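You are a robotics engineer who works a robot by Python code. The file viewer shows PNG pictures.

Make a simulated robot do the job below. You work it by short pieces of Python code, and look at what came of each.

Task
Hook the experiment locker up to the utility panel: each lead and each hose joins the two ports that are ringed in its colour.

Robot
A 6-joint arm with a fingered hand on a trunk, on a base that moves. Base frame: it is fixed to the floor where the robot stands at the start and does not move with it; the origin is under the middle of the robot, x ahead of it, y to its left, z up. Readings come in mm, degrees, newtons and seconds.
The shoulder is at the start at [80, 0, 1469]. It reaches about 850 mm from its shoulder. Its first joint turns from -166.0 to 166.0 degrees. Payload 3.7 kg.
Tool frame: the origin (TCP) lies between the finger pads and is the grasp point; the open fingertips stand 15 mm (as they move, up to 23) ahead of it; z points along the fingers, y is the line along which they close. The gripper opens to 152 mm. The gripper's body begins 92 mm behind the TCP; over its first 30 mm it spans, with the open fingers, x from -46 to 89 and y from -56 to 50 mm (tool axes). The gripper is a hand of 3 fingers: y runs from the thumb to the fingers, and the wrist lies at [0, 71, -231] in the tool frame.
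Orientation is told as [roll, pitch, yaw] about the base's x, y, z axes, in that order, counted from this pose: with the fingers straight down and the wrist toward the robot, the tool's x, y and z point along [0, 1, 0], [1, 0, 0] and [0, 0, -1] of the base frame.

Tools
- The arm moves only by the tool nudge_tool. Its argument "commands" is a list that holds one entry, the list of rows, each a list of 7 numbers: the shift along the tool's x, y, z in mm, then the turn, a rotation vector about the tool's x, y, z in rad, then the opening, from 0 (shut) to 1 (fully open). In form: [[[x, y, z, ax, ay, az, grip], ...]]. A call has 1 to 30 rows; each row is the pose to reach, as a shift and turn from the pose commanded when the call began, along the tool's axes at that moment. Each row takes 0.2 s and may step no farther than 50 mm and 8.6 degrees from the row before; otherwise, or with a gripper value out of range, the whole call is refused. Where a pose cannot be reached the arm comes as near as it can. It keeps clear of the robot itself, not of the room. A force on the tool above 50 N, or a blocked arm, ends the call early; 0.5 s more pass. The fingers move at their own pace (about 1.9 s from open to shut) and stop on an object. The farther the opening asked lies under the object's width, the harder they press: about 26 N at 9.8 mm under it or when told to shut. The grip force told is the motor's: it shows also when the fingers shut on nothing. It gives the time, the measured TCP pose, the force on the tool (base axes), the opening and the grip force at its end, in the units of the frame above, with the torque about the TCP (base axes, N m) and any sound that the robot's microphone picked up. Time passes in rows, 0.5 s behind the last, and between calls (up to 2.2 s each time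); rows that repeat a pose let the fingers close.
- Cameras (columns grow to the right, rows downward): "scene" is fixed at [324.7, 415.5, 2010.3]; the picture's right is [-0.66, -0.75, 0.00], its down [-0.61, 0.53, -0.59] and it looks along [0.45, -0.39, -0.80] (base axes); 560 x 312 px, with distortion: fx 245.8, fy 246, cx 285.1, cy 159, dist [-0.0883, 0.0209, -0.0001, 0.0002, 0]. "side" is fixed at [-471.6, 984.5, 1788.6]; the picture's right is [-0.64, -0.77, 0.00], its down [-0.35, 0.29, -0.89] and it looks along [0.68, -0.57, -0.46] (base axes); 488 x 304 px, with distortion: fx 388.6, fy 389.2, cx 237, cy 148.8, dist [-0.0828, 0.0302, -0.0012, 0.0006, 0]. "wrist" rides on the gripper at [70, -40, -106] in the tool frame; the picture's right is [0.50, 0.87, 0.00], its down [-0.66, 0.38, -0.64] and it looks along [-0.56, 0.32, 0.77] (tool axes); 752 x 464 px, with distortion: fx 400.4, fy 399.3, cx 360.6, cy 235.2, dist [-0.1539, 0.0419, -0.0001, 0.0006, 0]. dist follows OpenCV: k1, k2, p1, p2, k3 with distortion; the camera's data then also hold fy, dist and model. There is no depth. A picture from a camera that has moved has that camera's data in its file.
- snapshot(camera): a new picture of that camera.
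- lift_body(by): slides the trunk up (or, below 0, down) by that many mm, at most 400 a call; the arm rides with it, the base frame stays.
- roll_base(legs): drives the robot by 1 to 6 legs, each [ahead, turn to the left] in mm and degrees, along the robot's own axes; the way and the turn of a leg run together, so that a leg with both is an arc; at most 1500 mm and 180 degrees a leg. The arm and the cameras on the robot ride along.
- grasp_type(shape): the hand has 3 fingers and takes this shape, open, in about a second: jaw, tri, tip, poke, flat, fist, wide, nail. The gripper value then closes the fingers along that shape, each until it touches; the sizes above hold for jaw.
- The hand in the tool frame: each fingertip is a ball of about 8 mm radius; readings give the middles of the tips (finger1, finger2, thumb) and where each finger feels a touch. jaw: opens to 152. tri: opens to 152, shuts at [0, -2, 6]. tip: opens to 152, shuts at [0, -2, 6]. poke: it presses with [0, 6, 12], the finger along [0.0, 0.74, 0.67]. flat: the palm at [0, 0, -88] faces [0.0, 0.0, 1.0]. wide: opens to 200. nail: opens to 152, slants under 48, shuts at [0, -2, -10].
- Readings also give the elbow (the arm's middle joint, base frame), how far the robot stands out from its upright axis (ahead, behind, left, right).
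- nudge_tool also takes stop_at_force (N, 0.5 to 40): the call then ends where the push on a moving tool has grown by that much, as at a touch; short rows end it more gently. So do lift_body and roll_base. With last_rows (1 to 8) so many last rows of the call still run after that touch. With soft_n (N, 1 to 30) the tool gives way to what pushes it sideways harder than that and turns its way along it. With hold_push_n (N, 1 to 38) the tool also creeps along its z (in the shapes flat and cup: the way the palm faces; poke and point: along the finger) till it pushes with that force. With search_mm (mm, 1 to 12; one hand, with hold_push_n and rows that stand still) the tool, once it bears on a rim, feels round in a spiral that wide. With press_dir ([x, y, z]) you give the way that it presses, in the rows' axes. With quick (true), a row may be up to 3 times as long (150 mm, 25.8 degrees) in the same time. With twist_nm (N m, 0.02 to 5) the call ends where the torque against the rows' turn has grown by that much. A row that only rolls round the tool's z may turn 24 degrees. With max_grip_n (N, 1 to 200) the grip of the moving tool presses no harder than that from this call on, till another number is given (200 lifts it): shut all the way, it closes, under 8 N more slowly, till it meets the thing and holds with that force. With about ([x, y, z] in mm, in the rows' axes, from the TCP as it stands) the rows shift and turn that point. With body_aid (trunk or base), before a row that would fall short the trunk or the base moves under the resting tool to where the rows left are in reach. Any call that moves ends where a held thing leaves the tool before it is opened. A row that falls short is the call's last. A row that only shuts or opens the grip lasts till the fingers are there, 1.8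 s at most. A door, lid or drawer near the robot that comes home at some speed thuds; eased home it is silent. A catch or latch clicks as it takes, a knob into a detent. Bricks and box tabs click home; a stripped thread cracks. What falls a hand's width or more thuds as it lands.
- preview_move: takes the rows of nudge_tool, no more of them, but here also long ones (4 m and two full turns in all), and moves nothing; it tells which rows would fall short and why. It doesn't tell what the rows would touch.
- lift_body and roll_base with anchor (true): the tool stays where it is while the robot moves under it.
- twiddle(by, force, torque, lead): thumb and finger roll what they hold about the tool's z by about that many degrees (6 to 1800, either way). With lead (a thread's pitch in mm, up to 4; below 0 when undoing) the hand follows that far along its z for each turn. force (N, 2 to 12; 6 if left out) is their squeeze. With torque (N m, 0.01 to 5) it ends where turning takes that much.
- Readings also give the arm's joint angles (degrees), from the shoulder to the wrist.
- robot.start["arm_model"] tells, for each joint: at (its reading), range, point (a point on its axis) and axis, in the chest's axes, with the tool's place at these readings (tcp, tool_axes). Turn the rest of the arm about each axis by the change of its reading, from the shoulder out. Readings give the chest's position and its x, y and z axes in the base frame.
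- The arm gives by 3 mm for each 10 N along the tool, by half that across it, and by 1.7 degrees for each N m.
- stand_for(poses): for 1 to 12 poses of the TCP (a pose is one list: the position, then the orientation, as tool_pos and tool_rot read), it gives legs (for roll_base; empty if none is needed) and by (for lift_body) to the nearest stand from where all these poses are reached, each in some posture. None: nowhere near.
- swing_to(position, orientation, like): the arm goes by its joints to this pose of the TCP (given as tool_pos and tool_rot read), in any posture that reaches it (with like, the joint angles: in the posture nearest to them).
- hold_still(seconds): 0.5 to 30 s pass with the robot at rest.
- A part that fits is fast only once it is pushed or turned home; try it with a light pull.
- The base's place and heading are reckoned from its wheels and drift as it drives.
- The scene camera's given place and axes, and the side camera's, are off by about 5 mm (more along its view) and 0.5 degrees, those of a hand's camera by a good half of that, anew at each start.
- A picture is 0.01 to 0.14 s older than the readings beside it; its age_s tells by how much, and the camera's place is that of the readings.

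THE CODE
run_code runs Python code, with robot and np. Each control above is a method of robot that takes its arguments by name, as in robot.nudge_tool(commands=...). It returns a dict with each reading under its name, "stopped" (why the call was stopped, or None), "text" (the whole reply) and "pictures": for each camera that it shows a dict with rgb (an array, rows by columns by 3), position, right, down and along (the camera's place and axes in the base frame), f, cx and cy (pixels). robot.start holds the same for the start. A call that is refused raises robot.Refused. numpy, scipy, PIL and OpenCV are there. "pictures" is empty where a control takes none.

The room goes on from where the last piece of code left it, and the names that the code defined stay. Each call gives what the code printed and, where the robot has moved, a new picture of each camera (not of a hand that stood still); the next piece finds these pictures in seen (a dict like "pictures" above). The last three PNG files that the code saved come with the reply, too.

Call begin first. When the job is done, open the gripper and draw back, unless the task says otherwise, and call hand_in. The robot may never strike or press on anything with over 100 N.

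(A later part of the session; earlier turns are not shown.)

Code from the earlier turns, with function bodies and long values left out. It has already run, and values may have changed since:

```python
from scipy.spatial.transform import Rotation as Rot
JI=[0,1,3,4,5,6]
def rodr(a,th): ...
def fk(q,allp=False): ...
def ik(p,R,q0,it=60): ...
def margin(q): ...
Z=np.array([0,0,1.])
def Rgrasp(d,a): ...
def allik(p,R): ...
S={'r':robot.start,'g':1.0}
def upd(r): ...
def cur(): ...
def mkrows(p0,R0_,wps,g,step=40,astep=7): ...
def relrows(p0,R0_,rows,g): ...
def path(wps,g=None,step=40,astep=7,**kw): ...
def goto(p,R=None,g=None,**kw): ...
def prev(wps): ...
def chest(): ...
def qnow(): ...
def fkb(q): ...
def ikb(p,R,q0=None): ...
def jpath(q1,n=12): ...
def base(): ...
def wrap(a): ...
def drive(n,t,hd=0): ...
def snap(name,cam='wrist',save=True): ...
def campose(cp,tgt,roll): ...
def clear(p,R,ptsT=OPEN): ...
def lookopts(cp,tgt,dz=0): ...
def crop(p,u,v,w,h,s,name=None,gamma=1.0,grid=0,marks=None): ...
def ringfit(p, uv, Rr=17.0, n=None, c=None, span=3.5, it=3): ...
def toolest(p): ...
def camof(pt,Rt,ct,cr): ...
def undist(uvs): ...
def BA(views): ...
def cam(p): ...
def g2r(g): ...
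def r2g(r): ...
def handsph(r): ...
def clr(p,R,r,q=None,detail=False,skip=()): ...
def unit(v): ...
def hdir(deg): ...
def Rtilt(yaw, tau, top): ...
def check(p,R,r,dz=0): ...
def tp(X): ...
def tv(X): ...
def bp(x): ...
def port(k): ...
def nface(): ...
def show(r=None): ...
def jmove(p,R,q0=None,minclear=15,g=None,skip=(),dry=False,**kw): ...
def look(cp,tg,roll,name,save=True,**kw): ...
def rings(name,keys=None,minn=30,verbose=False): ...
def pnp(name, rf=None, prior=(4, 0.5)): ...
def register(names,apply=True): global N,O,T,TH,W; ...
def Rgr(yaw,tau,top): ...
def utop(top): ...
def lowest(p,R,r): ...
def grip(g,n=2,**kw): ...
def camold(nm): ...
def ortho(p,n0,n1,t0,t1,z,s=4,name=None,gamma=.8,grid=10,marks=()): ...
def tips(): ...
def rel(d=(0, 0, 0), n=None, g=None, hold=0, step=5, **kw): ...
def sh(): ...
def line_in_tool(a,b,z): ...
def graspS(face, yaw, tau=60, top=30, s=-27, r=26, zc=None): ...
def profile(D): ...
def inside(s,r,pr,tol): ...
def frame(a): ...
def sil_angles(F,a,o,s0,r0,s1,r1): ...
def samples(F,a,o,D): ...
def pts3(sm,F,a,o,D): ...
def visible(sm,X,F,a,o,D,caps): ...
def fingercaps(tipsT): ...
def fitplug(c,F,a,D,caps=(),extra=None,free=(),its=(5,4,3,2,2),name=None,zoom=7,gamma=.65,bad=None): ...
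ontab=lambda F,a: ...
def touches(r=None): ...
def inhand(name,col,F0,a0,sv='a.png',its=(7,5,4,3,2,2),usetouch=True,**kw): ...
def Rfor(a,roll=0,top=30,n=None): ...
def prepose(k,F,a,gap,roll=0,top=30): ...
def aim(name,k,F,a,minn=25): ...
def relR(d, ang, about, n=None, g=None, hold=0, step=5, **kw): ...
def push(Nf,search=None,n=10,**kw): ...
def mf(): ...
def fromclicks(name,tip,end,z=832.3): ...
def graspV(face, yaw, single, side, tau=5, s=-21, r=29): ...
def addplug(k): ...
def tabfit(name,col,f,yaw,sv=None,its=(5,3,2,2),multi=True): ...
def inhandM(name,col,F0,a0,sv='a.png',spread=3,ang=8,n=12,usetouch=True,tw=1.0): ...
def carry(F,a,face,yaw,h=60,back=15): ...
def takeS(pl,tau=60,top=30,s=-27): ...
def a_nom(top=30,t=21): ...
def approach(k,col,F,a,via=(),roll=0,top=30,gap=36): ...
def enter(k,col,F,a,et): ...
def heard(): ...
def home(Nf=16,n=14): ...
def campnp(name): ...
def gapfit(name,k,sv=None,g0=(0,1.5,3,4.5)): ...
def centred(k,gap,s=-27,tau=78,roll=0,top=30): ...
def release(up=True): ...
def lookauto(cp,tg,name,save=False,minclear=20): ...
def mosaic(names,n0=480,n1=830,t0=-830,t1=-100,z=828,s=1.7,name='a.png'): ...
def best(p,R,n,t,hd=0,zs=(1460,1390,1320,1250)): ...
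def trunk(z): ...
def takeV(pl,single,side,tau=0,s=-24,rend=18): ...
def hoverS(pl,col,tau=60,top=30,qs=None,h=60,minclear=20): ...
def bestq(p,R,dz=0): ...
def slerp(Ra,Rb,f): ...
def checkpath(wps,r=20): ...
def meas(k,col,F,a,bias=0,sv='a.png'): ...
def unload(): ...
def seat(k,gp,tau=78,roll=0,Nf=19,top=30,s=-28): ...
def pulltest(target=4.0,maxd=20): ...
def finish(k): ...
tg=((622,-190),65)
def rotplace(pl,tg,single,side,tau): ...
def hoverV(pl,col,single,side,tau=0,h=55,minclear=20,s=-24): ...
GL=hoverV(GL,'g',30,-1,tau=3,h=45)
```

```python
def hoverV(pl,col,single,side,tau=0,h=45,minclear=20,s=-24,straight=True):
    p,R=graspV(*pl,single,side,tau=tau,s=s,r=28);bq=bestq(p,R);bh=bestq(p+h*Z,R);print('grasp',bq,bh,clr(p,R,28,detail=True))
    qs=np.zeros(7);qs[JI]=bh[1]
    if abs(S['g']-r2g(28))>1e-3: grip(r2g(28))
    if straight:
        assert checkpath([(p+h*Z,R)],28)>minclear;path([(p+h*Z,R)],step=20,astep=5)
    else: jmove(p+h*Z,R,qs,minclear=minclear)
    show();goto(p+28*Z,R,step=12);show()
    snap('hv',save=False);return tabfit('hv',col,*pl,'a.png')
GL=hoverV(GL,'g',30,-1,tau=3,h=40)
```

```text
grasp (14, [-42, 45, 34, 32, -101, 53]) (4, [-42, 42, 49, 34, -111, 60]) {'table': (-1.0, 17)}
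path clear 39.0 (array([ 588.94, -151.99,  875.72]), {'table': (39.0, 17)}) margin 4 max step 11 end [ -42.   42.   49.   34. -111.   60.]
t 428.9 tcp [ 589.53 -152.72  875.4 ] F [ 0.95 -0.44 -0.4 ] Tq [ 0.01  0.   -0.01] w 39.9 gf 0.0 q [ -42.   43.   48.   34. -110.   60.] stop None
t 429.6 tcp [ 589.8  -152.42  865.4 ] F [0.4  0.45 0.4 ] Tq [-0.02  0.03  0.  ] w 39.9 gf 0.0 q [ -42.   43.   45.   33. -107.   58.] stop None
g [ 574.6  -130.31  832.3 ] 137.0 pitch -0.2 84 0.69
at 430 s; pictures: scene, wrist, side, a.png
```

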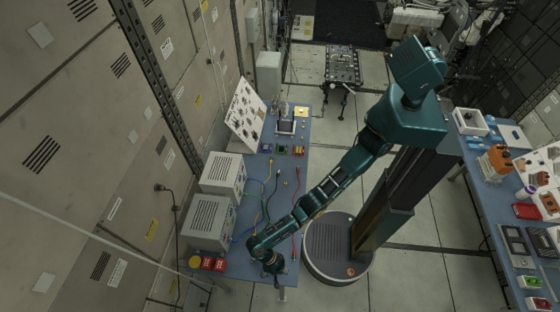

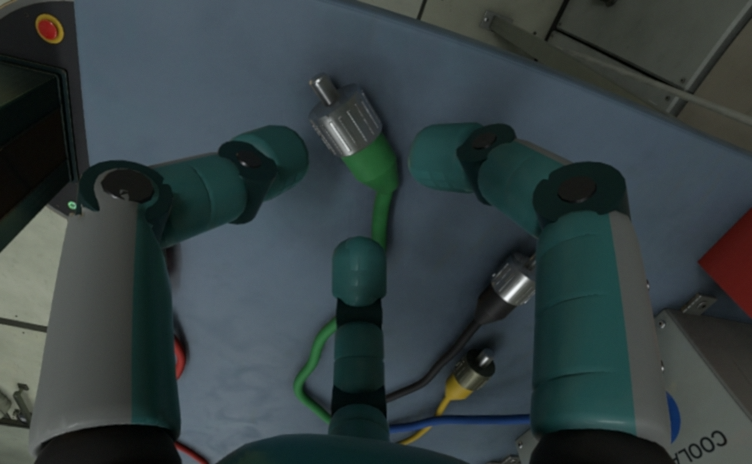

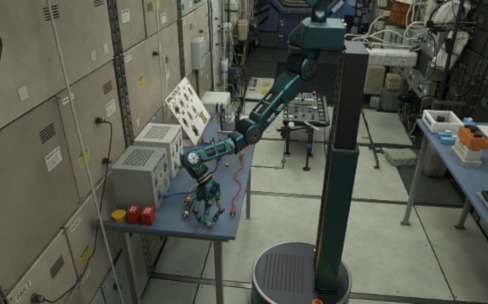

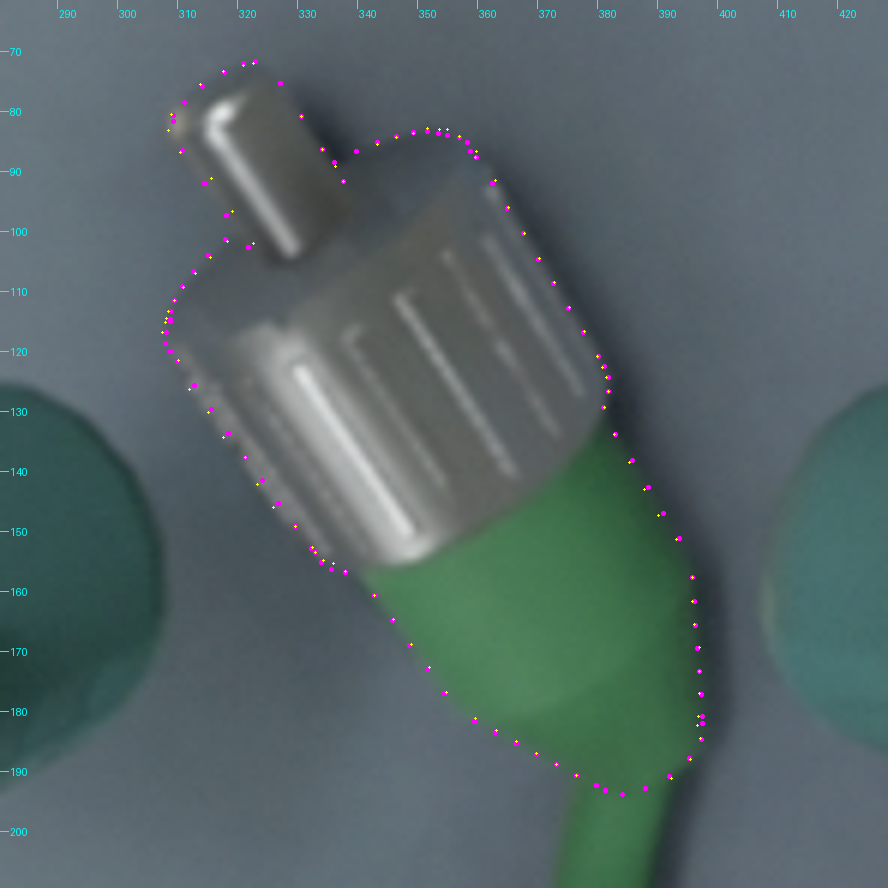

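```python
ok=takeV(GL,30,-1,tau=3,s=-22.5,rend=17)
if ok:
    snap('n1',save=False);R=cur()[1];a0=R.T@hdir(GL[1]);F,a=inhandM('n1','g',5*utop(30)+[0,0,6]+22*a0,a0,usetouch=False,n=16,ang=10)
```

```text
t 432.6 tcp [ 586.39 -147.23  837.6 ] F [ 0.91  0.26 -0.7 ] Tq [-0.    0.06 -0.01] w 39.9 gf 0.0 q [-42.  46.  32.  32. -99.  53.] stop None
   | mean force: [-0.37, 0.09, -0.18]
   tips [[24.2, 13.6, 5.8], [-24.1, 13.8, 6.3], [1.2, -28.1, 6.1]] z [833.24 830.55 830.88]
t 433.7 tcp [ 586.64 -147.85  836.4 ] F [-0.01  0.14  2.1 ] Tq [-0.02 -0.01  0.01] w 28.7 gf 3.2 q [-42.  46.  30.  32. -98.  52.] stop None
   | mean force: [-0.18, -0.53, 0.72]
   | touch: [[14.6, 6.4, 6.3], [-8.2, 7.7, 4.4], [5.2, -12.9, 3.1]]
   tips [[19.7, 10.5, 5.1], [-12.8, 8.7, 3.2], [0.9, -17.1, 3.1]] z [832.51 832.83 832.9 ]
t 436.1 tcp [ 587.  -147.9  835.2] F [-1.21 -1.2   3.6 ] Tq [ 0.02 -0.06  0.  ] w 22.1 gf 12.5 q [-42.  47.  30.  32. -98.  52.] stop None
   | mean force: [0.01, -1.06, 2.95]
   | touch: [[16.9, 9.0, 8.6], [-5.4, 7.2, 2.4], [3.8, -9.2, 4.4]]
   tips [[19.8, 11.9, 7.1], [-11.0, 6.2, 3.3], [-0.1, -11.6, 3.0]] z [829.35 831.55 831.9 ]
t 437.8 tcp [ 585.8  -149.25  847.8 ] F [-1.17 -0.56 -0.6 ] Tq [ 0.01  0.01 -0.02] w 19.4 gf 3.0 q [ -42.   44.   37.   33. -103.   55.] stop None
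   | mean force: [-0.31, -0.35, -0.32]
   | touch: [[15.9, 7.2, 7.0], [-5.9, 8.8, 4.0], [5.3, -10.6, 6.2]]
   tips [[20.1, 12.2, 7.8], [-12.1, 7.1, 4.4], [0.6, -14.8, 5.4]] z [841.18 843.05 842.07]
F [ 21.84 -14.67   7.41] a [ 0.66 -0.75  0.07] off z 86.0 toward -48 {'n': 39, 'rms': 0.7579227766481297, 'sd': array([0.26, 0.15, 0.78, 1.  , 0.21])} touch s,r [(-20.3, 10.1), (-36.1, 5.3), (-14.1, 9.7)]
at 438 s; pictures: scene, wrist, side, a.png
```

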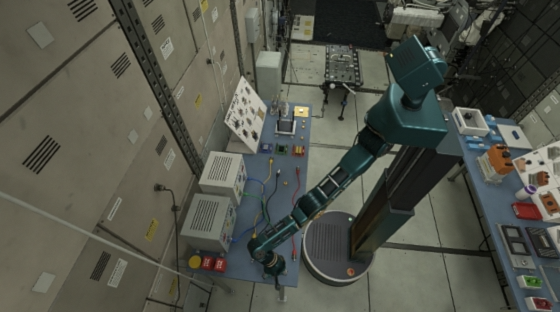

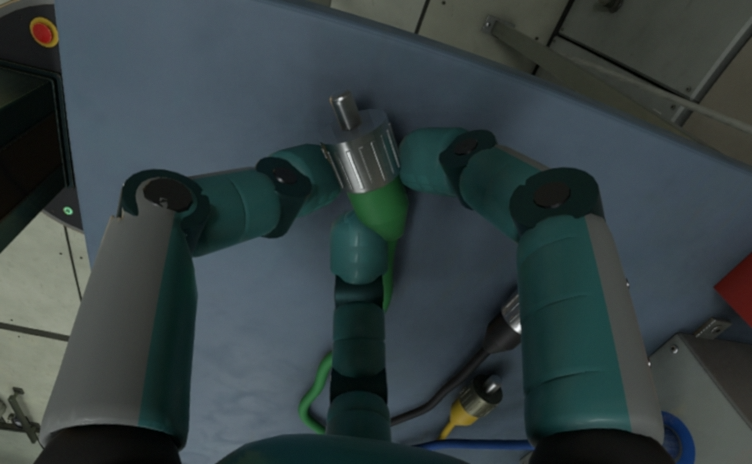

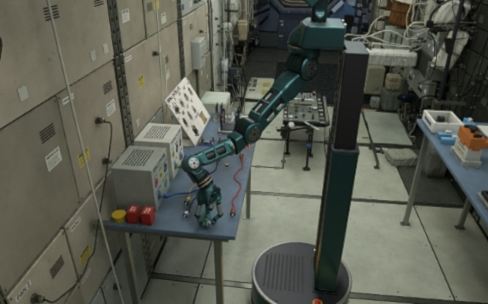

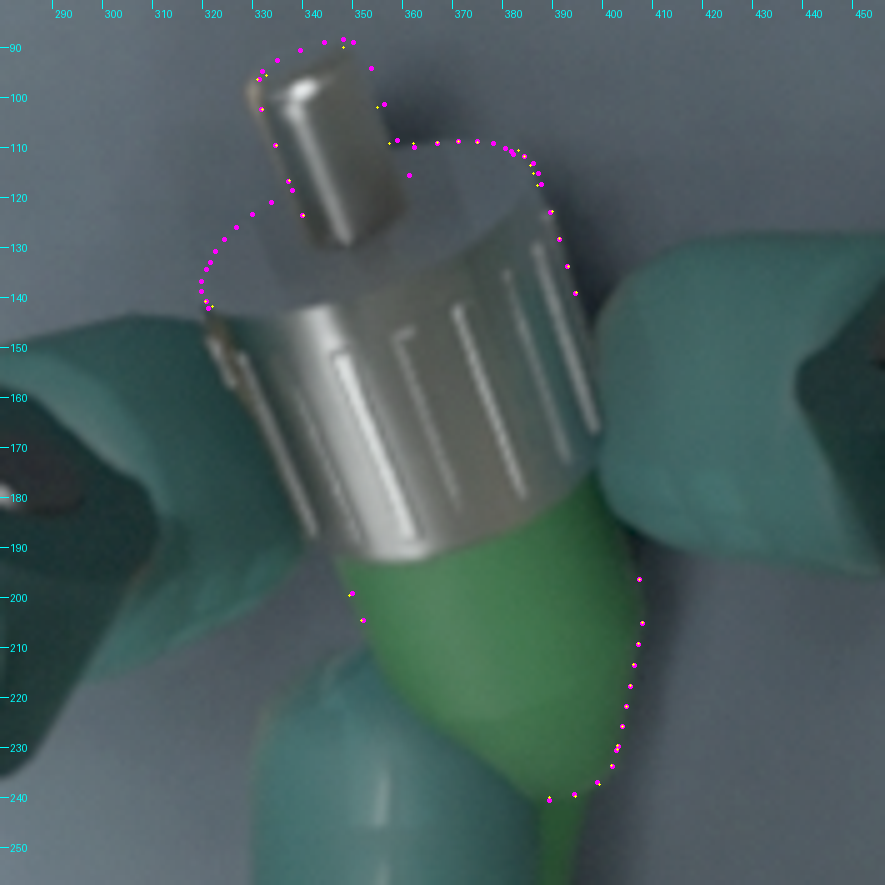

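```python
grip(r2g(15),2);sh()
def putdown(r):
    if r['stopped']:return False
    dz=838.5-tp(r['tool_pos'])[2];rel((0,0,dz),step=2,hold=1,stop_at_force=5);sh()
    grip(r2g(29),3);rel((0,0,28),step=7);rel((0,0,30),step=15);show();return True
p1,R1,r=carry(F,a,(622,-195),60,h=18,back=0)
if putdown(r):
    snap('n2',save=False);ortho('n2',520,720,-330,-120,832,4,'a.png')
```

```text
t 438.7 tcp [ 586.01 -149.16  847.9 ] F [-0.42 -0.16 -0.5 ] Tq [-0.    0.01 -0.01] w 18.2 gf 8.7 q [ -42.   45.   37.   33. -103.   55.] stop None
   | mean force: [-0.19, -0.35, -0.66]
   | touch: [[15.5, 8.6, 6.9], [-5.8, 7.1, 3.6], [4.2, -9.6, 5.2]]
   tips [[20.1, 12.2, 7.8], [-11.4, 7.1, 4.0], [0.7, -13.8, 5.4]] z [841.28 843.58 842.2 ]
[-35.33  21.34   0.    78.43  34.56 -82.14 112.5 ] 0.0001815594504967638 [-35.33  21.57   0.    81.98  34.33 -85.26 114.65] 0.0004933297207568371 {'table': (2.6, 17)}
t 443.0 tcp [ 603.54 -214.13  846.9 ] F [-0.11  0.77 -1.  ] Tq [0.02 0.02 0.01] w 18.0 gf 7.2 q [-35.  21.  79.  35. -83. 113.] stop None
   | touch: [[15.7, 7.9, 7.4], [-5.4, 6.4, 3.4], [4.4, -10.1, 5.1]]
   tips [[20.1, 12.2, 7.8], [-11.4, 7.1, 4.0], [0.7, -13.8, 5.4]] z [840.26 842.52 841.27]
t 444.4 tcp [ 604.37 -212.45  838.5 ] F [-0.61 -0.53 -0.8 ] Tq [ 0.01  0.01 -0.02] w 18.0 gf 7.1 q [-35.  21.  77.  35. -81. 112.] stop None
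   | touch: [[16.2, 8.0, 7.7], [-5.1, 7.2, 4.1], [3.8, -9.7, 4.5]]
   tips [[20.1, 12.2, 7.8], [-11.4, 7.1, 4.0], [0.7, -13.8, 5.4]] z [831.8  834.13 832.9 ]
t 447.9 tcp [ 603.12 -214.15  896.5 ] F [-0.03  0.56 -0.4 ] Tq [ 0.01  0.01 -0.01] w 41.9 gf 0.1 q [-35.  22.  88.  35. -91. 118.] stop None
at 448 s; pictures: scene, wrist, side, a.png
```

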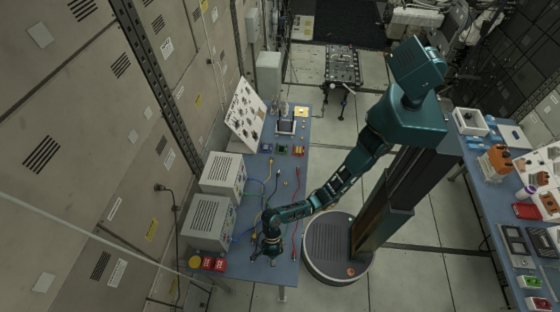

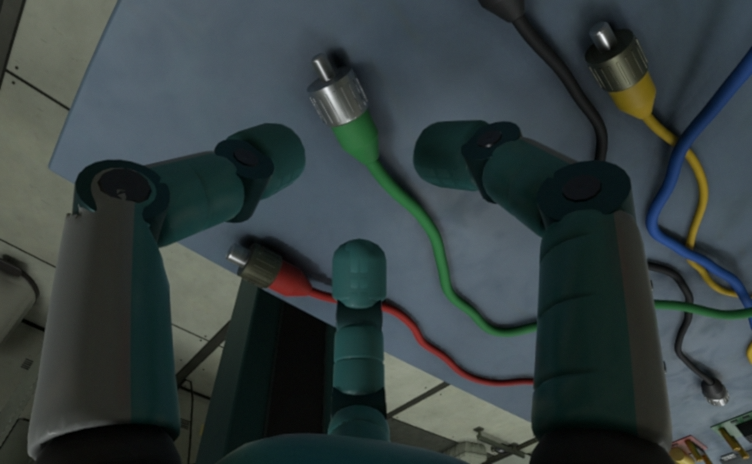

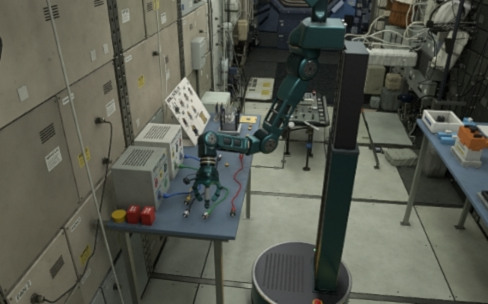

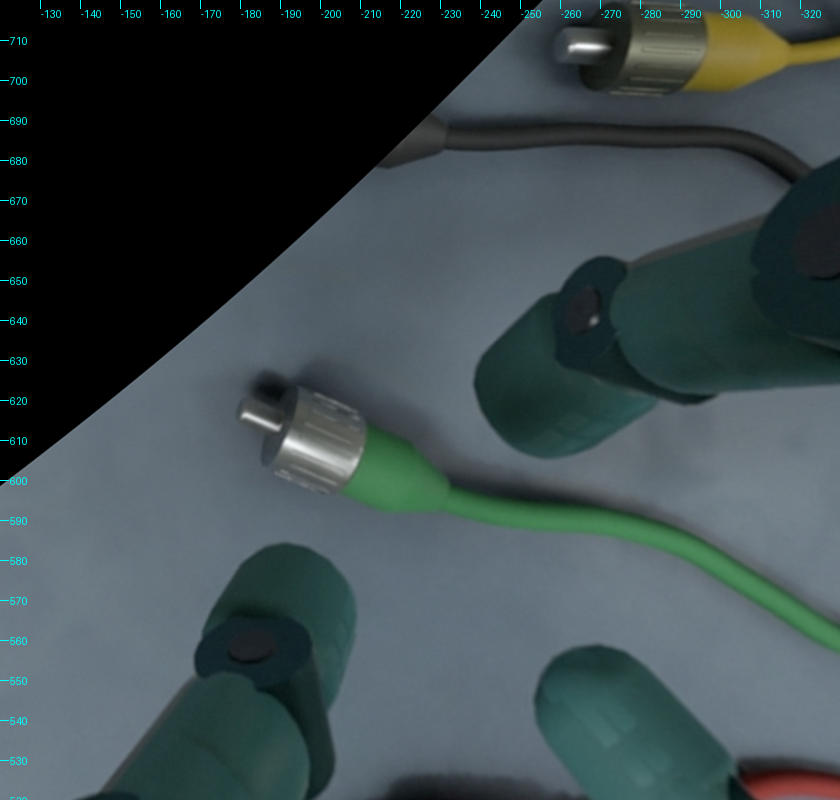

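```python
GL=tabfit('n2','g',(614,-190),69)
trunk(1415)
GL=hoverS(GL,'g',h=70,minclear=22)
```

```text
g [ 614.1  -189.28  832.17] 66.5 pitch -1.1 73 0.75
t 449.0 tcp [ 603.8  -213.69  939.7 ] F [0.06 1.42 0.1 ] Tq [ 0.02 -0.01  0.02] w 41.9 gf 0.0 q [-35.  23.  88.  34. -91. 119.] stop None
grasp (29, [-20, 11, 68, 48, -86, -13]) {'table': (-0.4, 15)}
t 454.9 tcp [ 602.7  -211.62  916.6 ] F [ 0.65 -0.32  0.  ] Tq [-0.01  0.01 -0.01] w 37.1 gf 0.0 q [-20.   8.  86.  48. -97.  -1.] stop None
t 456.3 tcp [ 606.12 -213.35  862.5 ] F [ 0.3  -0.27 -0.4 ] Tq [0.03 0.01 0.04] w 37.1 gf 0.1 q [-20.  10.  71.  48. -88. -11.] stop None
g [ 613.53 -190.45  832.53] 65.6 pitch -1.5 74 0.8
at 456 s; pictures: scene, wrist, side, a.png
```

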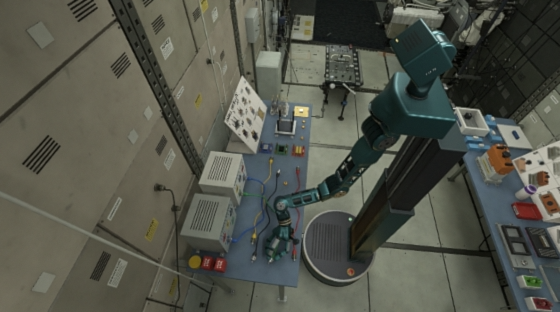

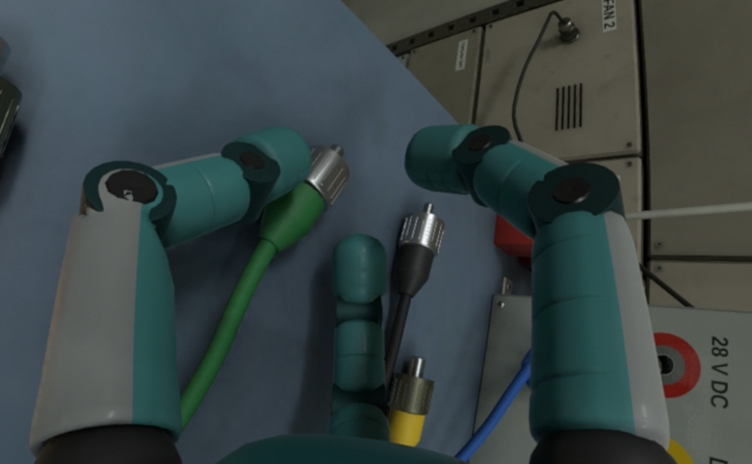

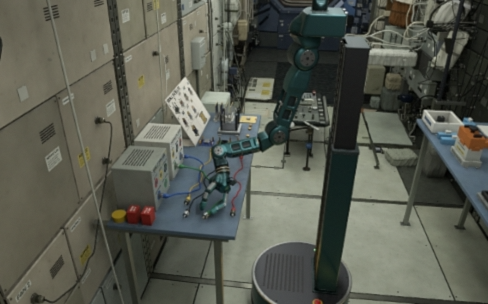

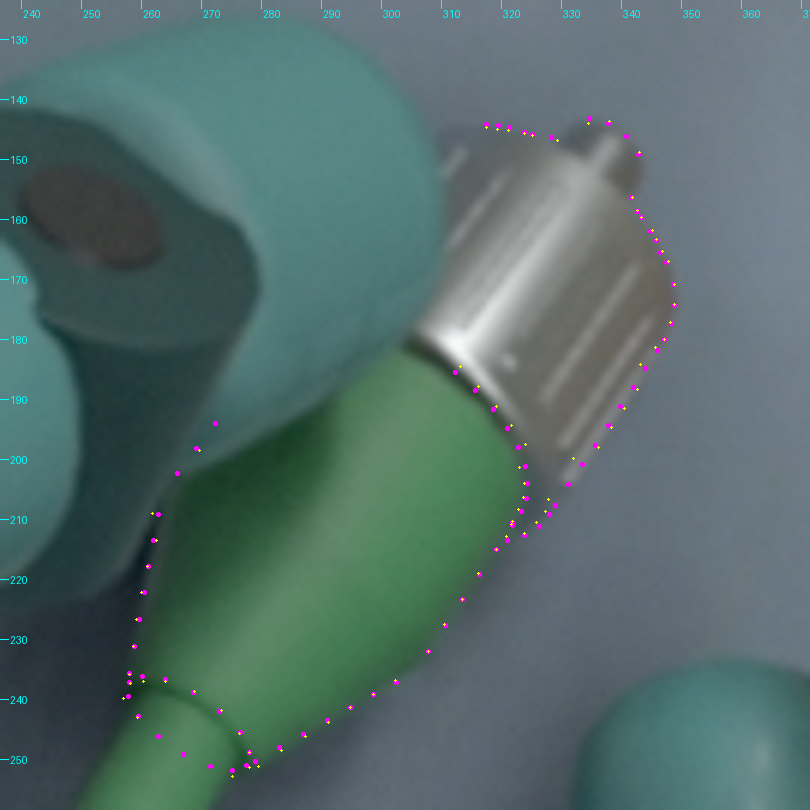

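```python
def grab(pl,col,top=30,tau=60):
    ok=takeS(pl,tau=tau,top=top)
    if not ok:return None
    snap('k4',save=False);a0=a_nom(top,81-tau);return inhandM('k4',col,-8.5*utop(top)+[0,0,4.8]+26*a0,a0,n=6,ang=5,sv='b.png')
F,a=grab(GL,'g')
p0,Rc=cur();p,R=prepose('Ug',F,a,50)
via=[(bp([630,-220,905]),Rc),(bp([695,-280,920]),slerp(Rc,R,.55)),(bp([735,-345,905]),R)]
assert checkpath(via+[(p,R)])>15
F,a,et=approach('Ug','g',F,a,via=via)
```

```text
t 459.4 tcp [ 601.76 -212.67  845.4 ] F [-0.13 -0.29  0.9 ] Tq [0.   0.06 0.02] w 37.1 gf 0.0 q [-20.  10.  67.  49. -85. -14.] stop None
   | mean force: [0.08, -0.21, 0.26]
   | touch: [-, -, [-5.0, -28.8, 15.8]]
   tips [[22.8, 13.3, 5.8], [-22.5, 12.9, 5.7], [0.2, -27.0, 6.3]] z [865.41 831.25 830.71]
t 460.4 tcp [ 602.11 -213.78  842.  ] F [0.27 0.16 0.1 ] Tq [0.01 0.04 0.02] w 30.6 gf 2.2 q [-20.  10.  66.  49. -84. -14.] stop None
   | mean force: [0.44, -0.2, 0.47]
   | touch: [-, [-13.6, 2.8, 4.4], [-3.5, -15.9, 4.7]]
   tips [[14.2, 8.0, 4.4], [-17.1, 10.6, 3.8], [0.5, -22.4, 5.1]] z [853.94 831.9  830.08]
t 462.6 tcp [ 602.65 -214.53  844.9 ] F [-1.16  0.5   8.1 ] Tq [ 0.02 -0.05  0.01] w 24.4 gf 17.8 q [-20.  10.  67.  49. -85. -14.] stop None
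   | mean force: [-0.04, -0.01, 4.56]
   | touch: [[-1.7, -1.9, 5.5], [-13.5, 2.4, 7.7], [-3.0, -14.2, 5.2]]
   tips [[2.0, 0.7, -1.8], [-14.8, 8.3, 4.8], [-0.3, -17.4, 3.8]] z [847.6  835.03 835.2 ]
t 467.7 tcp [ 603.56 -214.41  881.6 ] F [-0.86  0.09 -0.6 ] Tq [ 0.02  0.02 -0.01] w 23.1 gf 25.6 q [-20.   8.  78.  48. -91.  -7.] stop None
   | mean force: [-0.13, -0.07, -0.22]
   | touch: [[-4.4, -3.0, 3.1], [-13.7, 3.2, 10.2], [-3.5, -13.6, 5.3]]
   tips [[1.2, 1.0, -1.0], [-14.8, 8.3, 4.8], [-0.1, -14.6, 3.5]] z [883.43 871.72 873.43]
F [-0.95  0.46 32.72] a [0.37 0.22 0.9 ] off z 25.3 toward 31 {'n': 32, 'rms': 0.9391067660644558, 'sd': array([0.21, 0.14, 0.47, 0.56, 0.29])} touch s,r [(-28.8, 8.4), (-24.4, 8.9), (-28.8, 11.2)]
path clear 41.5 (array([ 739.5 , -349.87,  887.21]), {}) margin 19 max step 6 end [-20.   2.  85.  31. -42.  44.]
at port [-17.78  10.42   0.    73.63  35.06 -41.34  38.41] 0.03 {'util': (6.5, 8)}
t 470.0 tcp [ 667.55 -256.27  917.2 ] F [ 0.44 -0.26  0.  ] Tq [0.01 0.03 0.  ] w 12.6 gf 26.0 q [-16.   6.  88.  48. -82.   9.] stop stopped in row 9: the held thing left the tool; the commanded pose is now the measured one
   | stopped in row 9: the held thing left the tool; the commanded pose is now the measured one
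   tips [[9.3, 4.8, 5.2], [-11.3, 6.1, 4.9], [0.1, -12.8, 4.9]] z [923.9  909.03 909.23]
Traceback (most recent call last):
  File "code95", line 10, in <module>
    F,a,et=approach('Ug','g',F,a,via=via)
    ^^^^^^
TypeError: cannot unpack non-iterable NoneType object
at 470 s; pictures: scene, wrist, side, b.png
```

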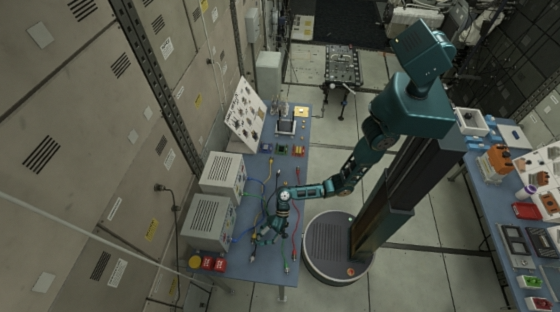

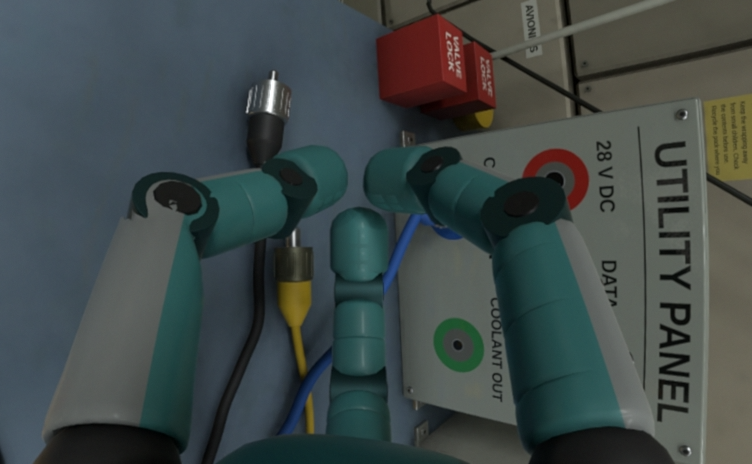

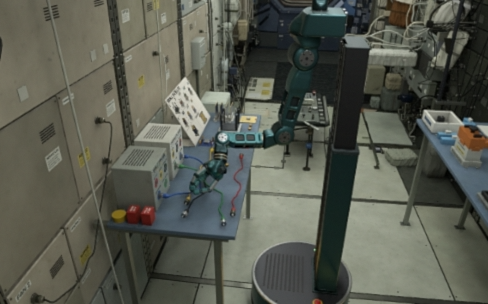

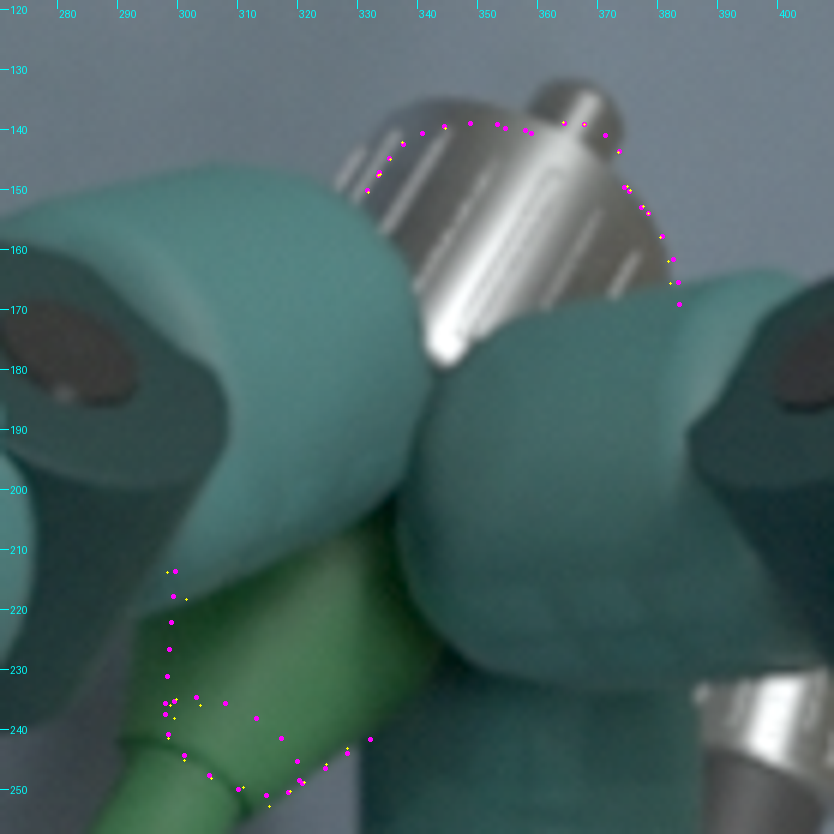

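```python
rel((-40,0,70),step=25);grip(1.0,2)
lookauto((570,-230,1100),(590,-220,828),'o1',save=True)
mosaic(['o1'],n0=440,n1=760,t0=-480,t1=-80,s=2.5,name='b.png')
```

```text
t 476.2 tcp [ 583.95 -218.33  967.7 ] F [ 0.31 -0.41 -0.4 ] Tq [-0.01  0.01 -0.01] w 149.8 gf 0.1 q [-22.   1. 105.  65. -81.  70.] stop None
at 476 s; pictures: scene, wrist, side, o1.png, b.png
```

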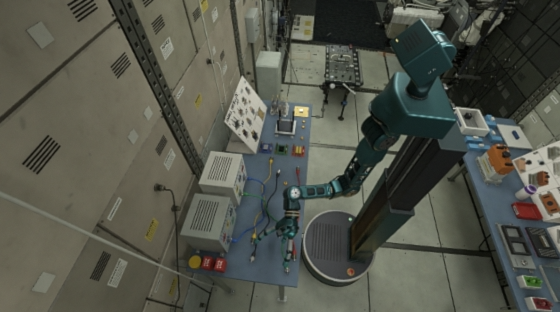

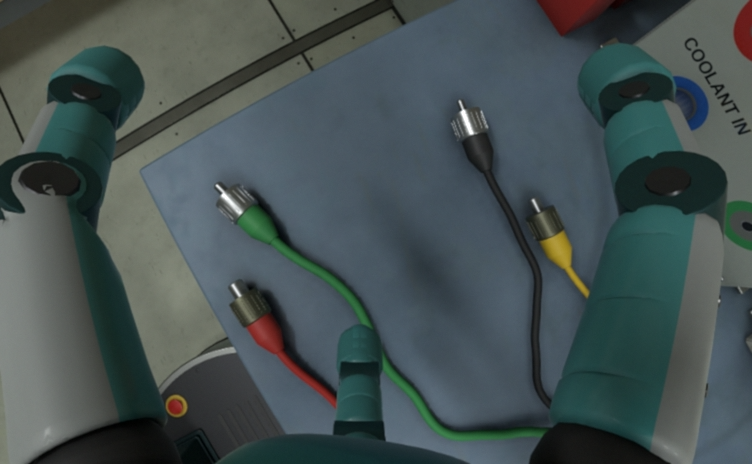

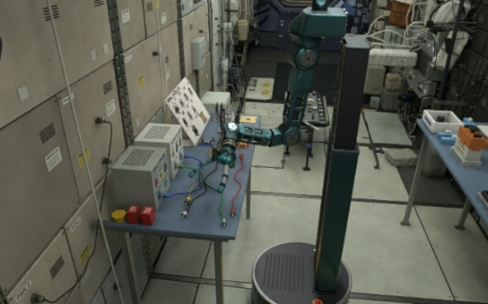

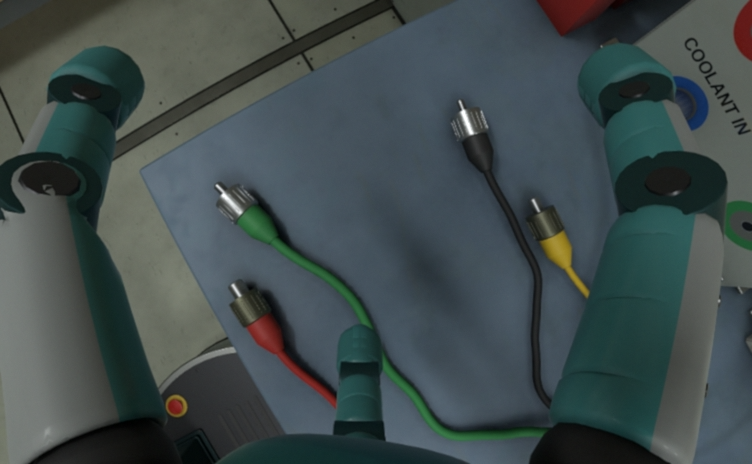

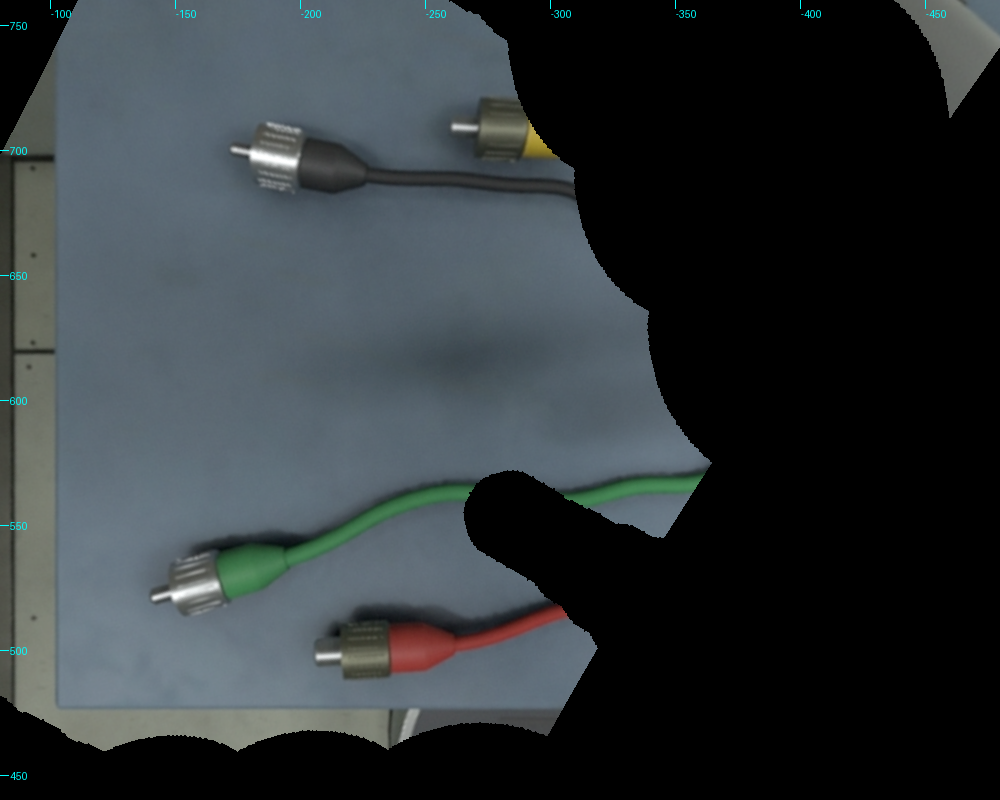

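```python
GL=tabfit('o1','g',(524,-150),105)
A,B=rotplace(GL,((622,-200),58),30,-1,2);print(bestq(*A),bestq(*B))
GL=hoverV(GL,'g',30,-1,tau=2,h=45)
```

```text
g [ 525.05 -152.74  832.21] 106.1 pitch -2.6 110 0.87
(25, [-44, 23, 66, 39, -90, 86]) (48, [-36, 20, 70, 32, -67, 120])
grasp (25, [-44, 22, 67, 39, -90, 86]) (17, [-44, 22, 77, 39, -98, 92]) {'table': (-1.0, 17)}
path clear 44.0 (array([ 526.72, -177.25,  880.48]), {}) margin 17 max step 7 end [-44.  22.  77.  39. -98.  92.]
t 481.4 tcp [ 527.24 -176.27  879.9 ] F [0.91 0.12 0.6 ] Tq [0.03 0.02 0.02] w 39.3 gf 0.0 q [-44.  22.  76.  39. -97.  92.] stop None
t 482.2 tcp [ 527.35 -178.25  863.  ] F [-0.22  0.2  -0.3 ] Tq [ 0.03  0.01 -0.03] w 39.3 gf 0.0 q [-44.  22.  73.  39. -94.  89.] stop None
g [ 526.89 -153.03  832.31] 106.6 pitch 0.1 78 0.61
at 482 s; pictures: scene, wrist, side, a.png
```

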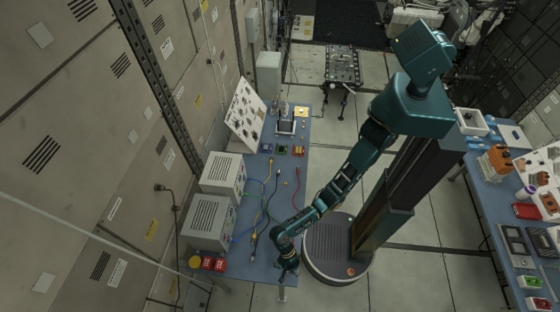

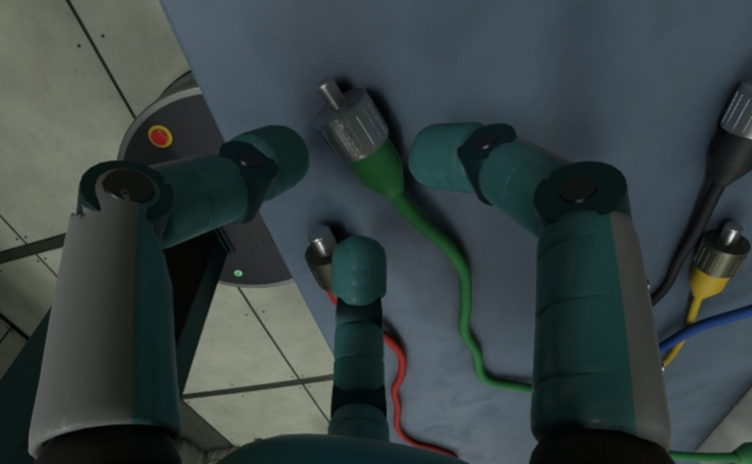

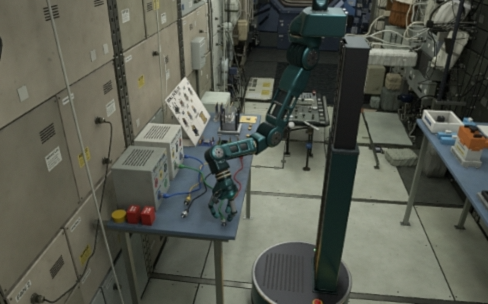

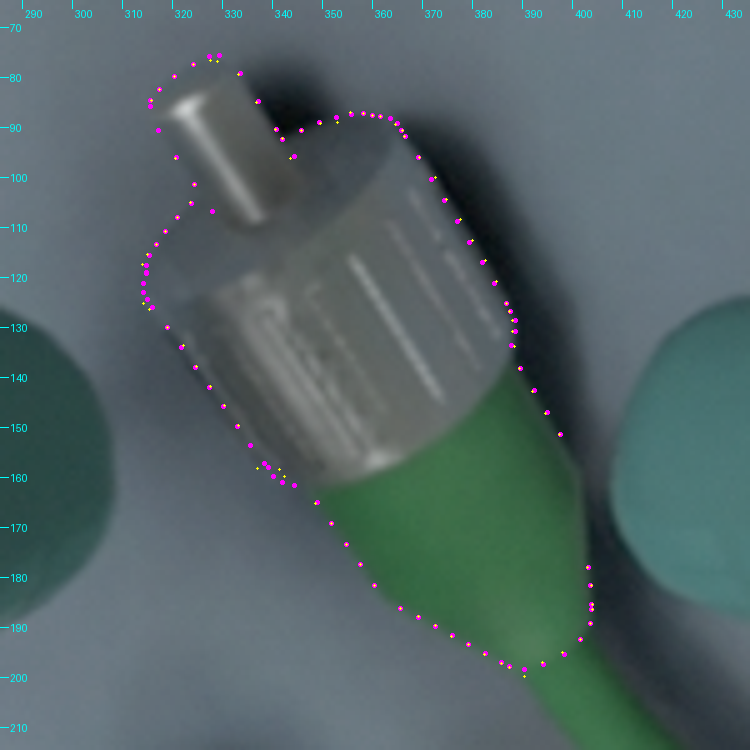

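```python
ok=takeV(GL,30,-1,tau=2,s=-22.5,rend=17)
if ok:
    grip(r2g(15),2);sh()
    snap('n1',save=False);R=cur()[1];a0=R.T@hdir(GL[1]-8);F,a=inhandM('n1','g',5*utop(30)+[0,0,6]+22*a0,a0,usetouch=False,n=12,ang=10,sv='b.png')
    p1,R1,r=carry(F,a,(625,-200),55,h=18,back=0)
    if putdown(r):
        snap('n2',save=False);ortho('n2',520,720,-330,-120,832,4,'a.png')
```

```text
t 485.6 tcp [ 528.44 -176.28  835.4 ] F [-0.62 -0.25  2.3 ] Tq [-0.02  0.05  0.01] w 39.3 gf 0.0 q [-44.  23.  64.  39. -89.  85.] stop None
   | mean force: [-0.28, 0.22, 1.82]
   | touch: [-, [-24.9, 8.3, 15.9], [-5.1, -29.9, 15.0]]
   tips [[24.7, 13.7, 6.5], [-24.7, 13.6, 6.1], [-0.2, -27.7, 6.0]] z [829.69 828.8  829.11]
t 486.7 tcp [ 527.77 -175.68  833.9 ] F [-0.04 -0.64  1.7 ] Tq [-0.01 -0.04 -0.02] w 29.4 gf 3.5 q [-44.  24.  64.  39. -89.  84.] stop None
   | mean force: [-0.06, -0.31, 0.18]
   | touch: [[16.0, 9.1, 7.4], [-7.1, 8.0, 2.4], [4.7, -11.9, 2.4]]
   tips [[20.1, 11.4, 5.1], [-13.0, 6.7, 2.3], [-0.6, -17.5, 3.0]] z [829.5  831.32 830.67]
t 489.1 tcp [ 527.91 -175.67  835.1 ] F [-0.34 -1.58  4.  ] Tq [ 0.   -0.06 -0.02] w 24.3 gf 17.8 q [-44.  24.  64.  39. -89.  85.] stop None
   | mean force: [0.17, -0.68, 3.75]
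   | touch: [[16.3, 7.7, 7.0], [-5.4, 6.3, 2.3], [2.9, -9.0, 2.6]]
   tips [[20.5, 10.8, 5.9], [-10.4, 5.5, 1.8], [0.2, -12.2, 2.5]] z [830.   833.13 832.35]
t 491.2 tcp [ 529.5  -176.15  847.8 ] F [0.07 0.07 0.  ] Tq [-0.02 -0.01  0.02] w 19.4 gf 2.9 q [-44.  23.  67.  39. -92.  86.] stop None
   | mean force: [0.09, 0.01, -0.35]
   | touch: [[16.3, 7.8, 7.6], [-5.7, 7.3, 3.2], [4.2, -9.6, 5.4]]
   tips [[21.5, 11.9, 8.2], [-12.5, 6.7, 5.3], [-0.4, -14.6, 5.5]] z [840.28 842.37 842.01]
t 492.2 tcp [ 529.56 -176.08  847.8 ] F [-0.1   0.49  0.  ] Tq [ 0.01 -0.01  0.03] w 17.6 gf 7.0 q [-44.  23.  67.  39. -92.  86.] stop None
   | mean force: [0.16, 0.1, -0.51]
   | touch: [[15.9, 7.6, 6.7], [-5.5, 6.1, 4.2], [3.5, -10.7, 3.8]]
   tips [[19.7, 11.7, 7.7], [-11.3, 6.3, 3.6], [-0.4, -14.6, 5.5]] z [840.77 844.07 842.01]
F [ 26.81 -18.   -15.91] a [ 0.71 -0.69 -0.18] off z 100.4 toward -44 {'n': 42, 'rms': 0.8649020292101319, 'sd': array([0.15, 0.1 , 0.39, 0.5 , 0.29])} touch s,r [(-29.3, 20.6), (-42.9, 13.6), (-25.0, 19.0)]
[-33.95  22.04   0.    62.95  37.28 -71.02 104.11] 0.004514816890466871 [-33.95  21.35   0.    68.04  36.46 -74.54 106.87] 0.0061254359836724484 {'table': (-9.5, 15)}
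t 495.1 tcp [ 599.95 -216.95  834.2 ] F [-9.77  5.13 23.6 ] Tq [-0.1  -0.2   0.06] w 19.0 gf 12.8 q [-34.  21.  67.  37. -73. 106.] stop None
   | touch: [[14.5, 8.2, 9.1], [-6.2, 8.5, 3.3], [1.2, -11.4, 5.9]]
   tips [[18.6, 11.2, 6.6], [-11.3, 6.3, 3.6], [-0.4, -14.6, 5.5]] z [828.4  830.25 828.54]
t 496.1 tcp [ 601.08 -218.23  835.1 ] F [-5.09  4.96 16.1 ] Tq [-0.02 -0.19  0.05] w 18.7 gf 12.4 q [-34.  21.  67.  37. -73. 106.] stop None
   | touch: [[14.9, 8.9, 10.2], [-5.9, 7.1, 3.8], [3.2, -11.3, 5.7]]
   tips [[18.6, 11.2, 6.6], [-11.3, 6.3, 3.6], [-0.4, -14.6, 5.5]] z [829.32 831.17 829.41]
t 500.7 tcp [ 602.21 -222.06  884.9 ] F [ 0.1  -0.49  0.4 ] Tq [ 0.   -0.03 -0.02] w 41.9 gf 0.0 q [-34.  20.  80.  36. -83. 113.] stop None
at 501 s; pictures: scene, wrist, side, b.png, a.png
```

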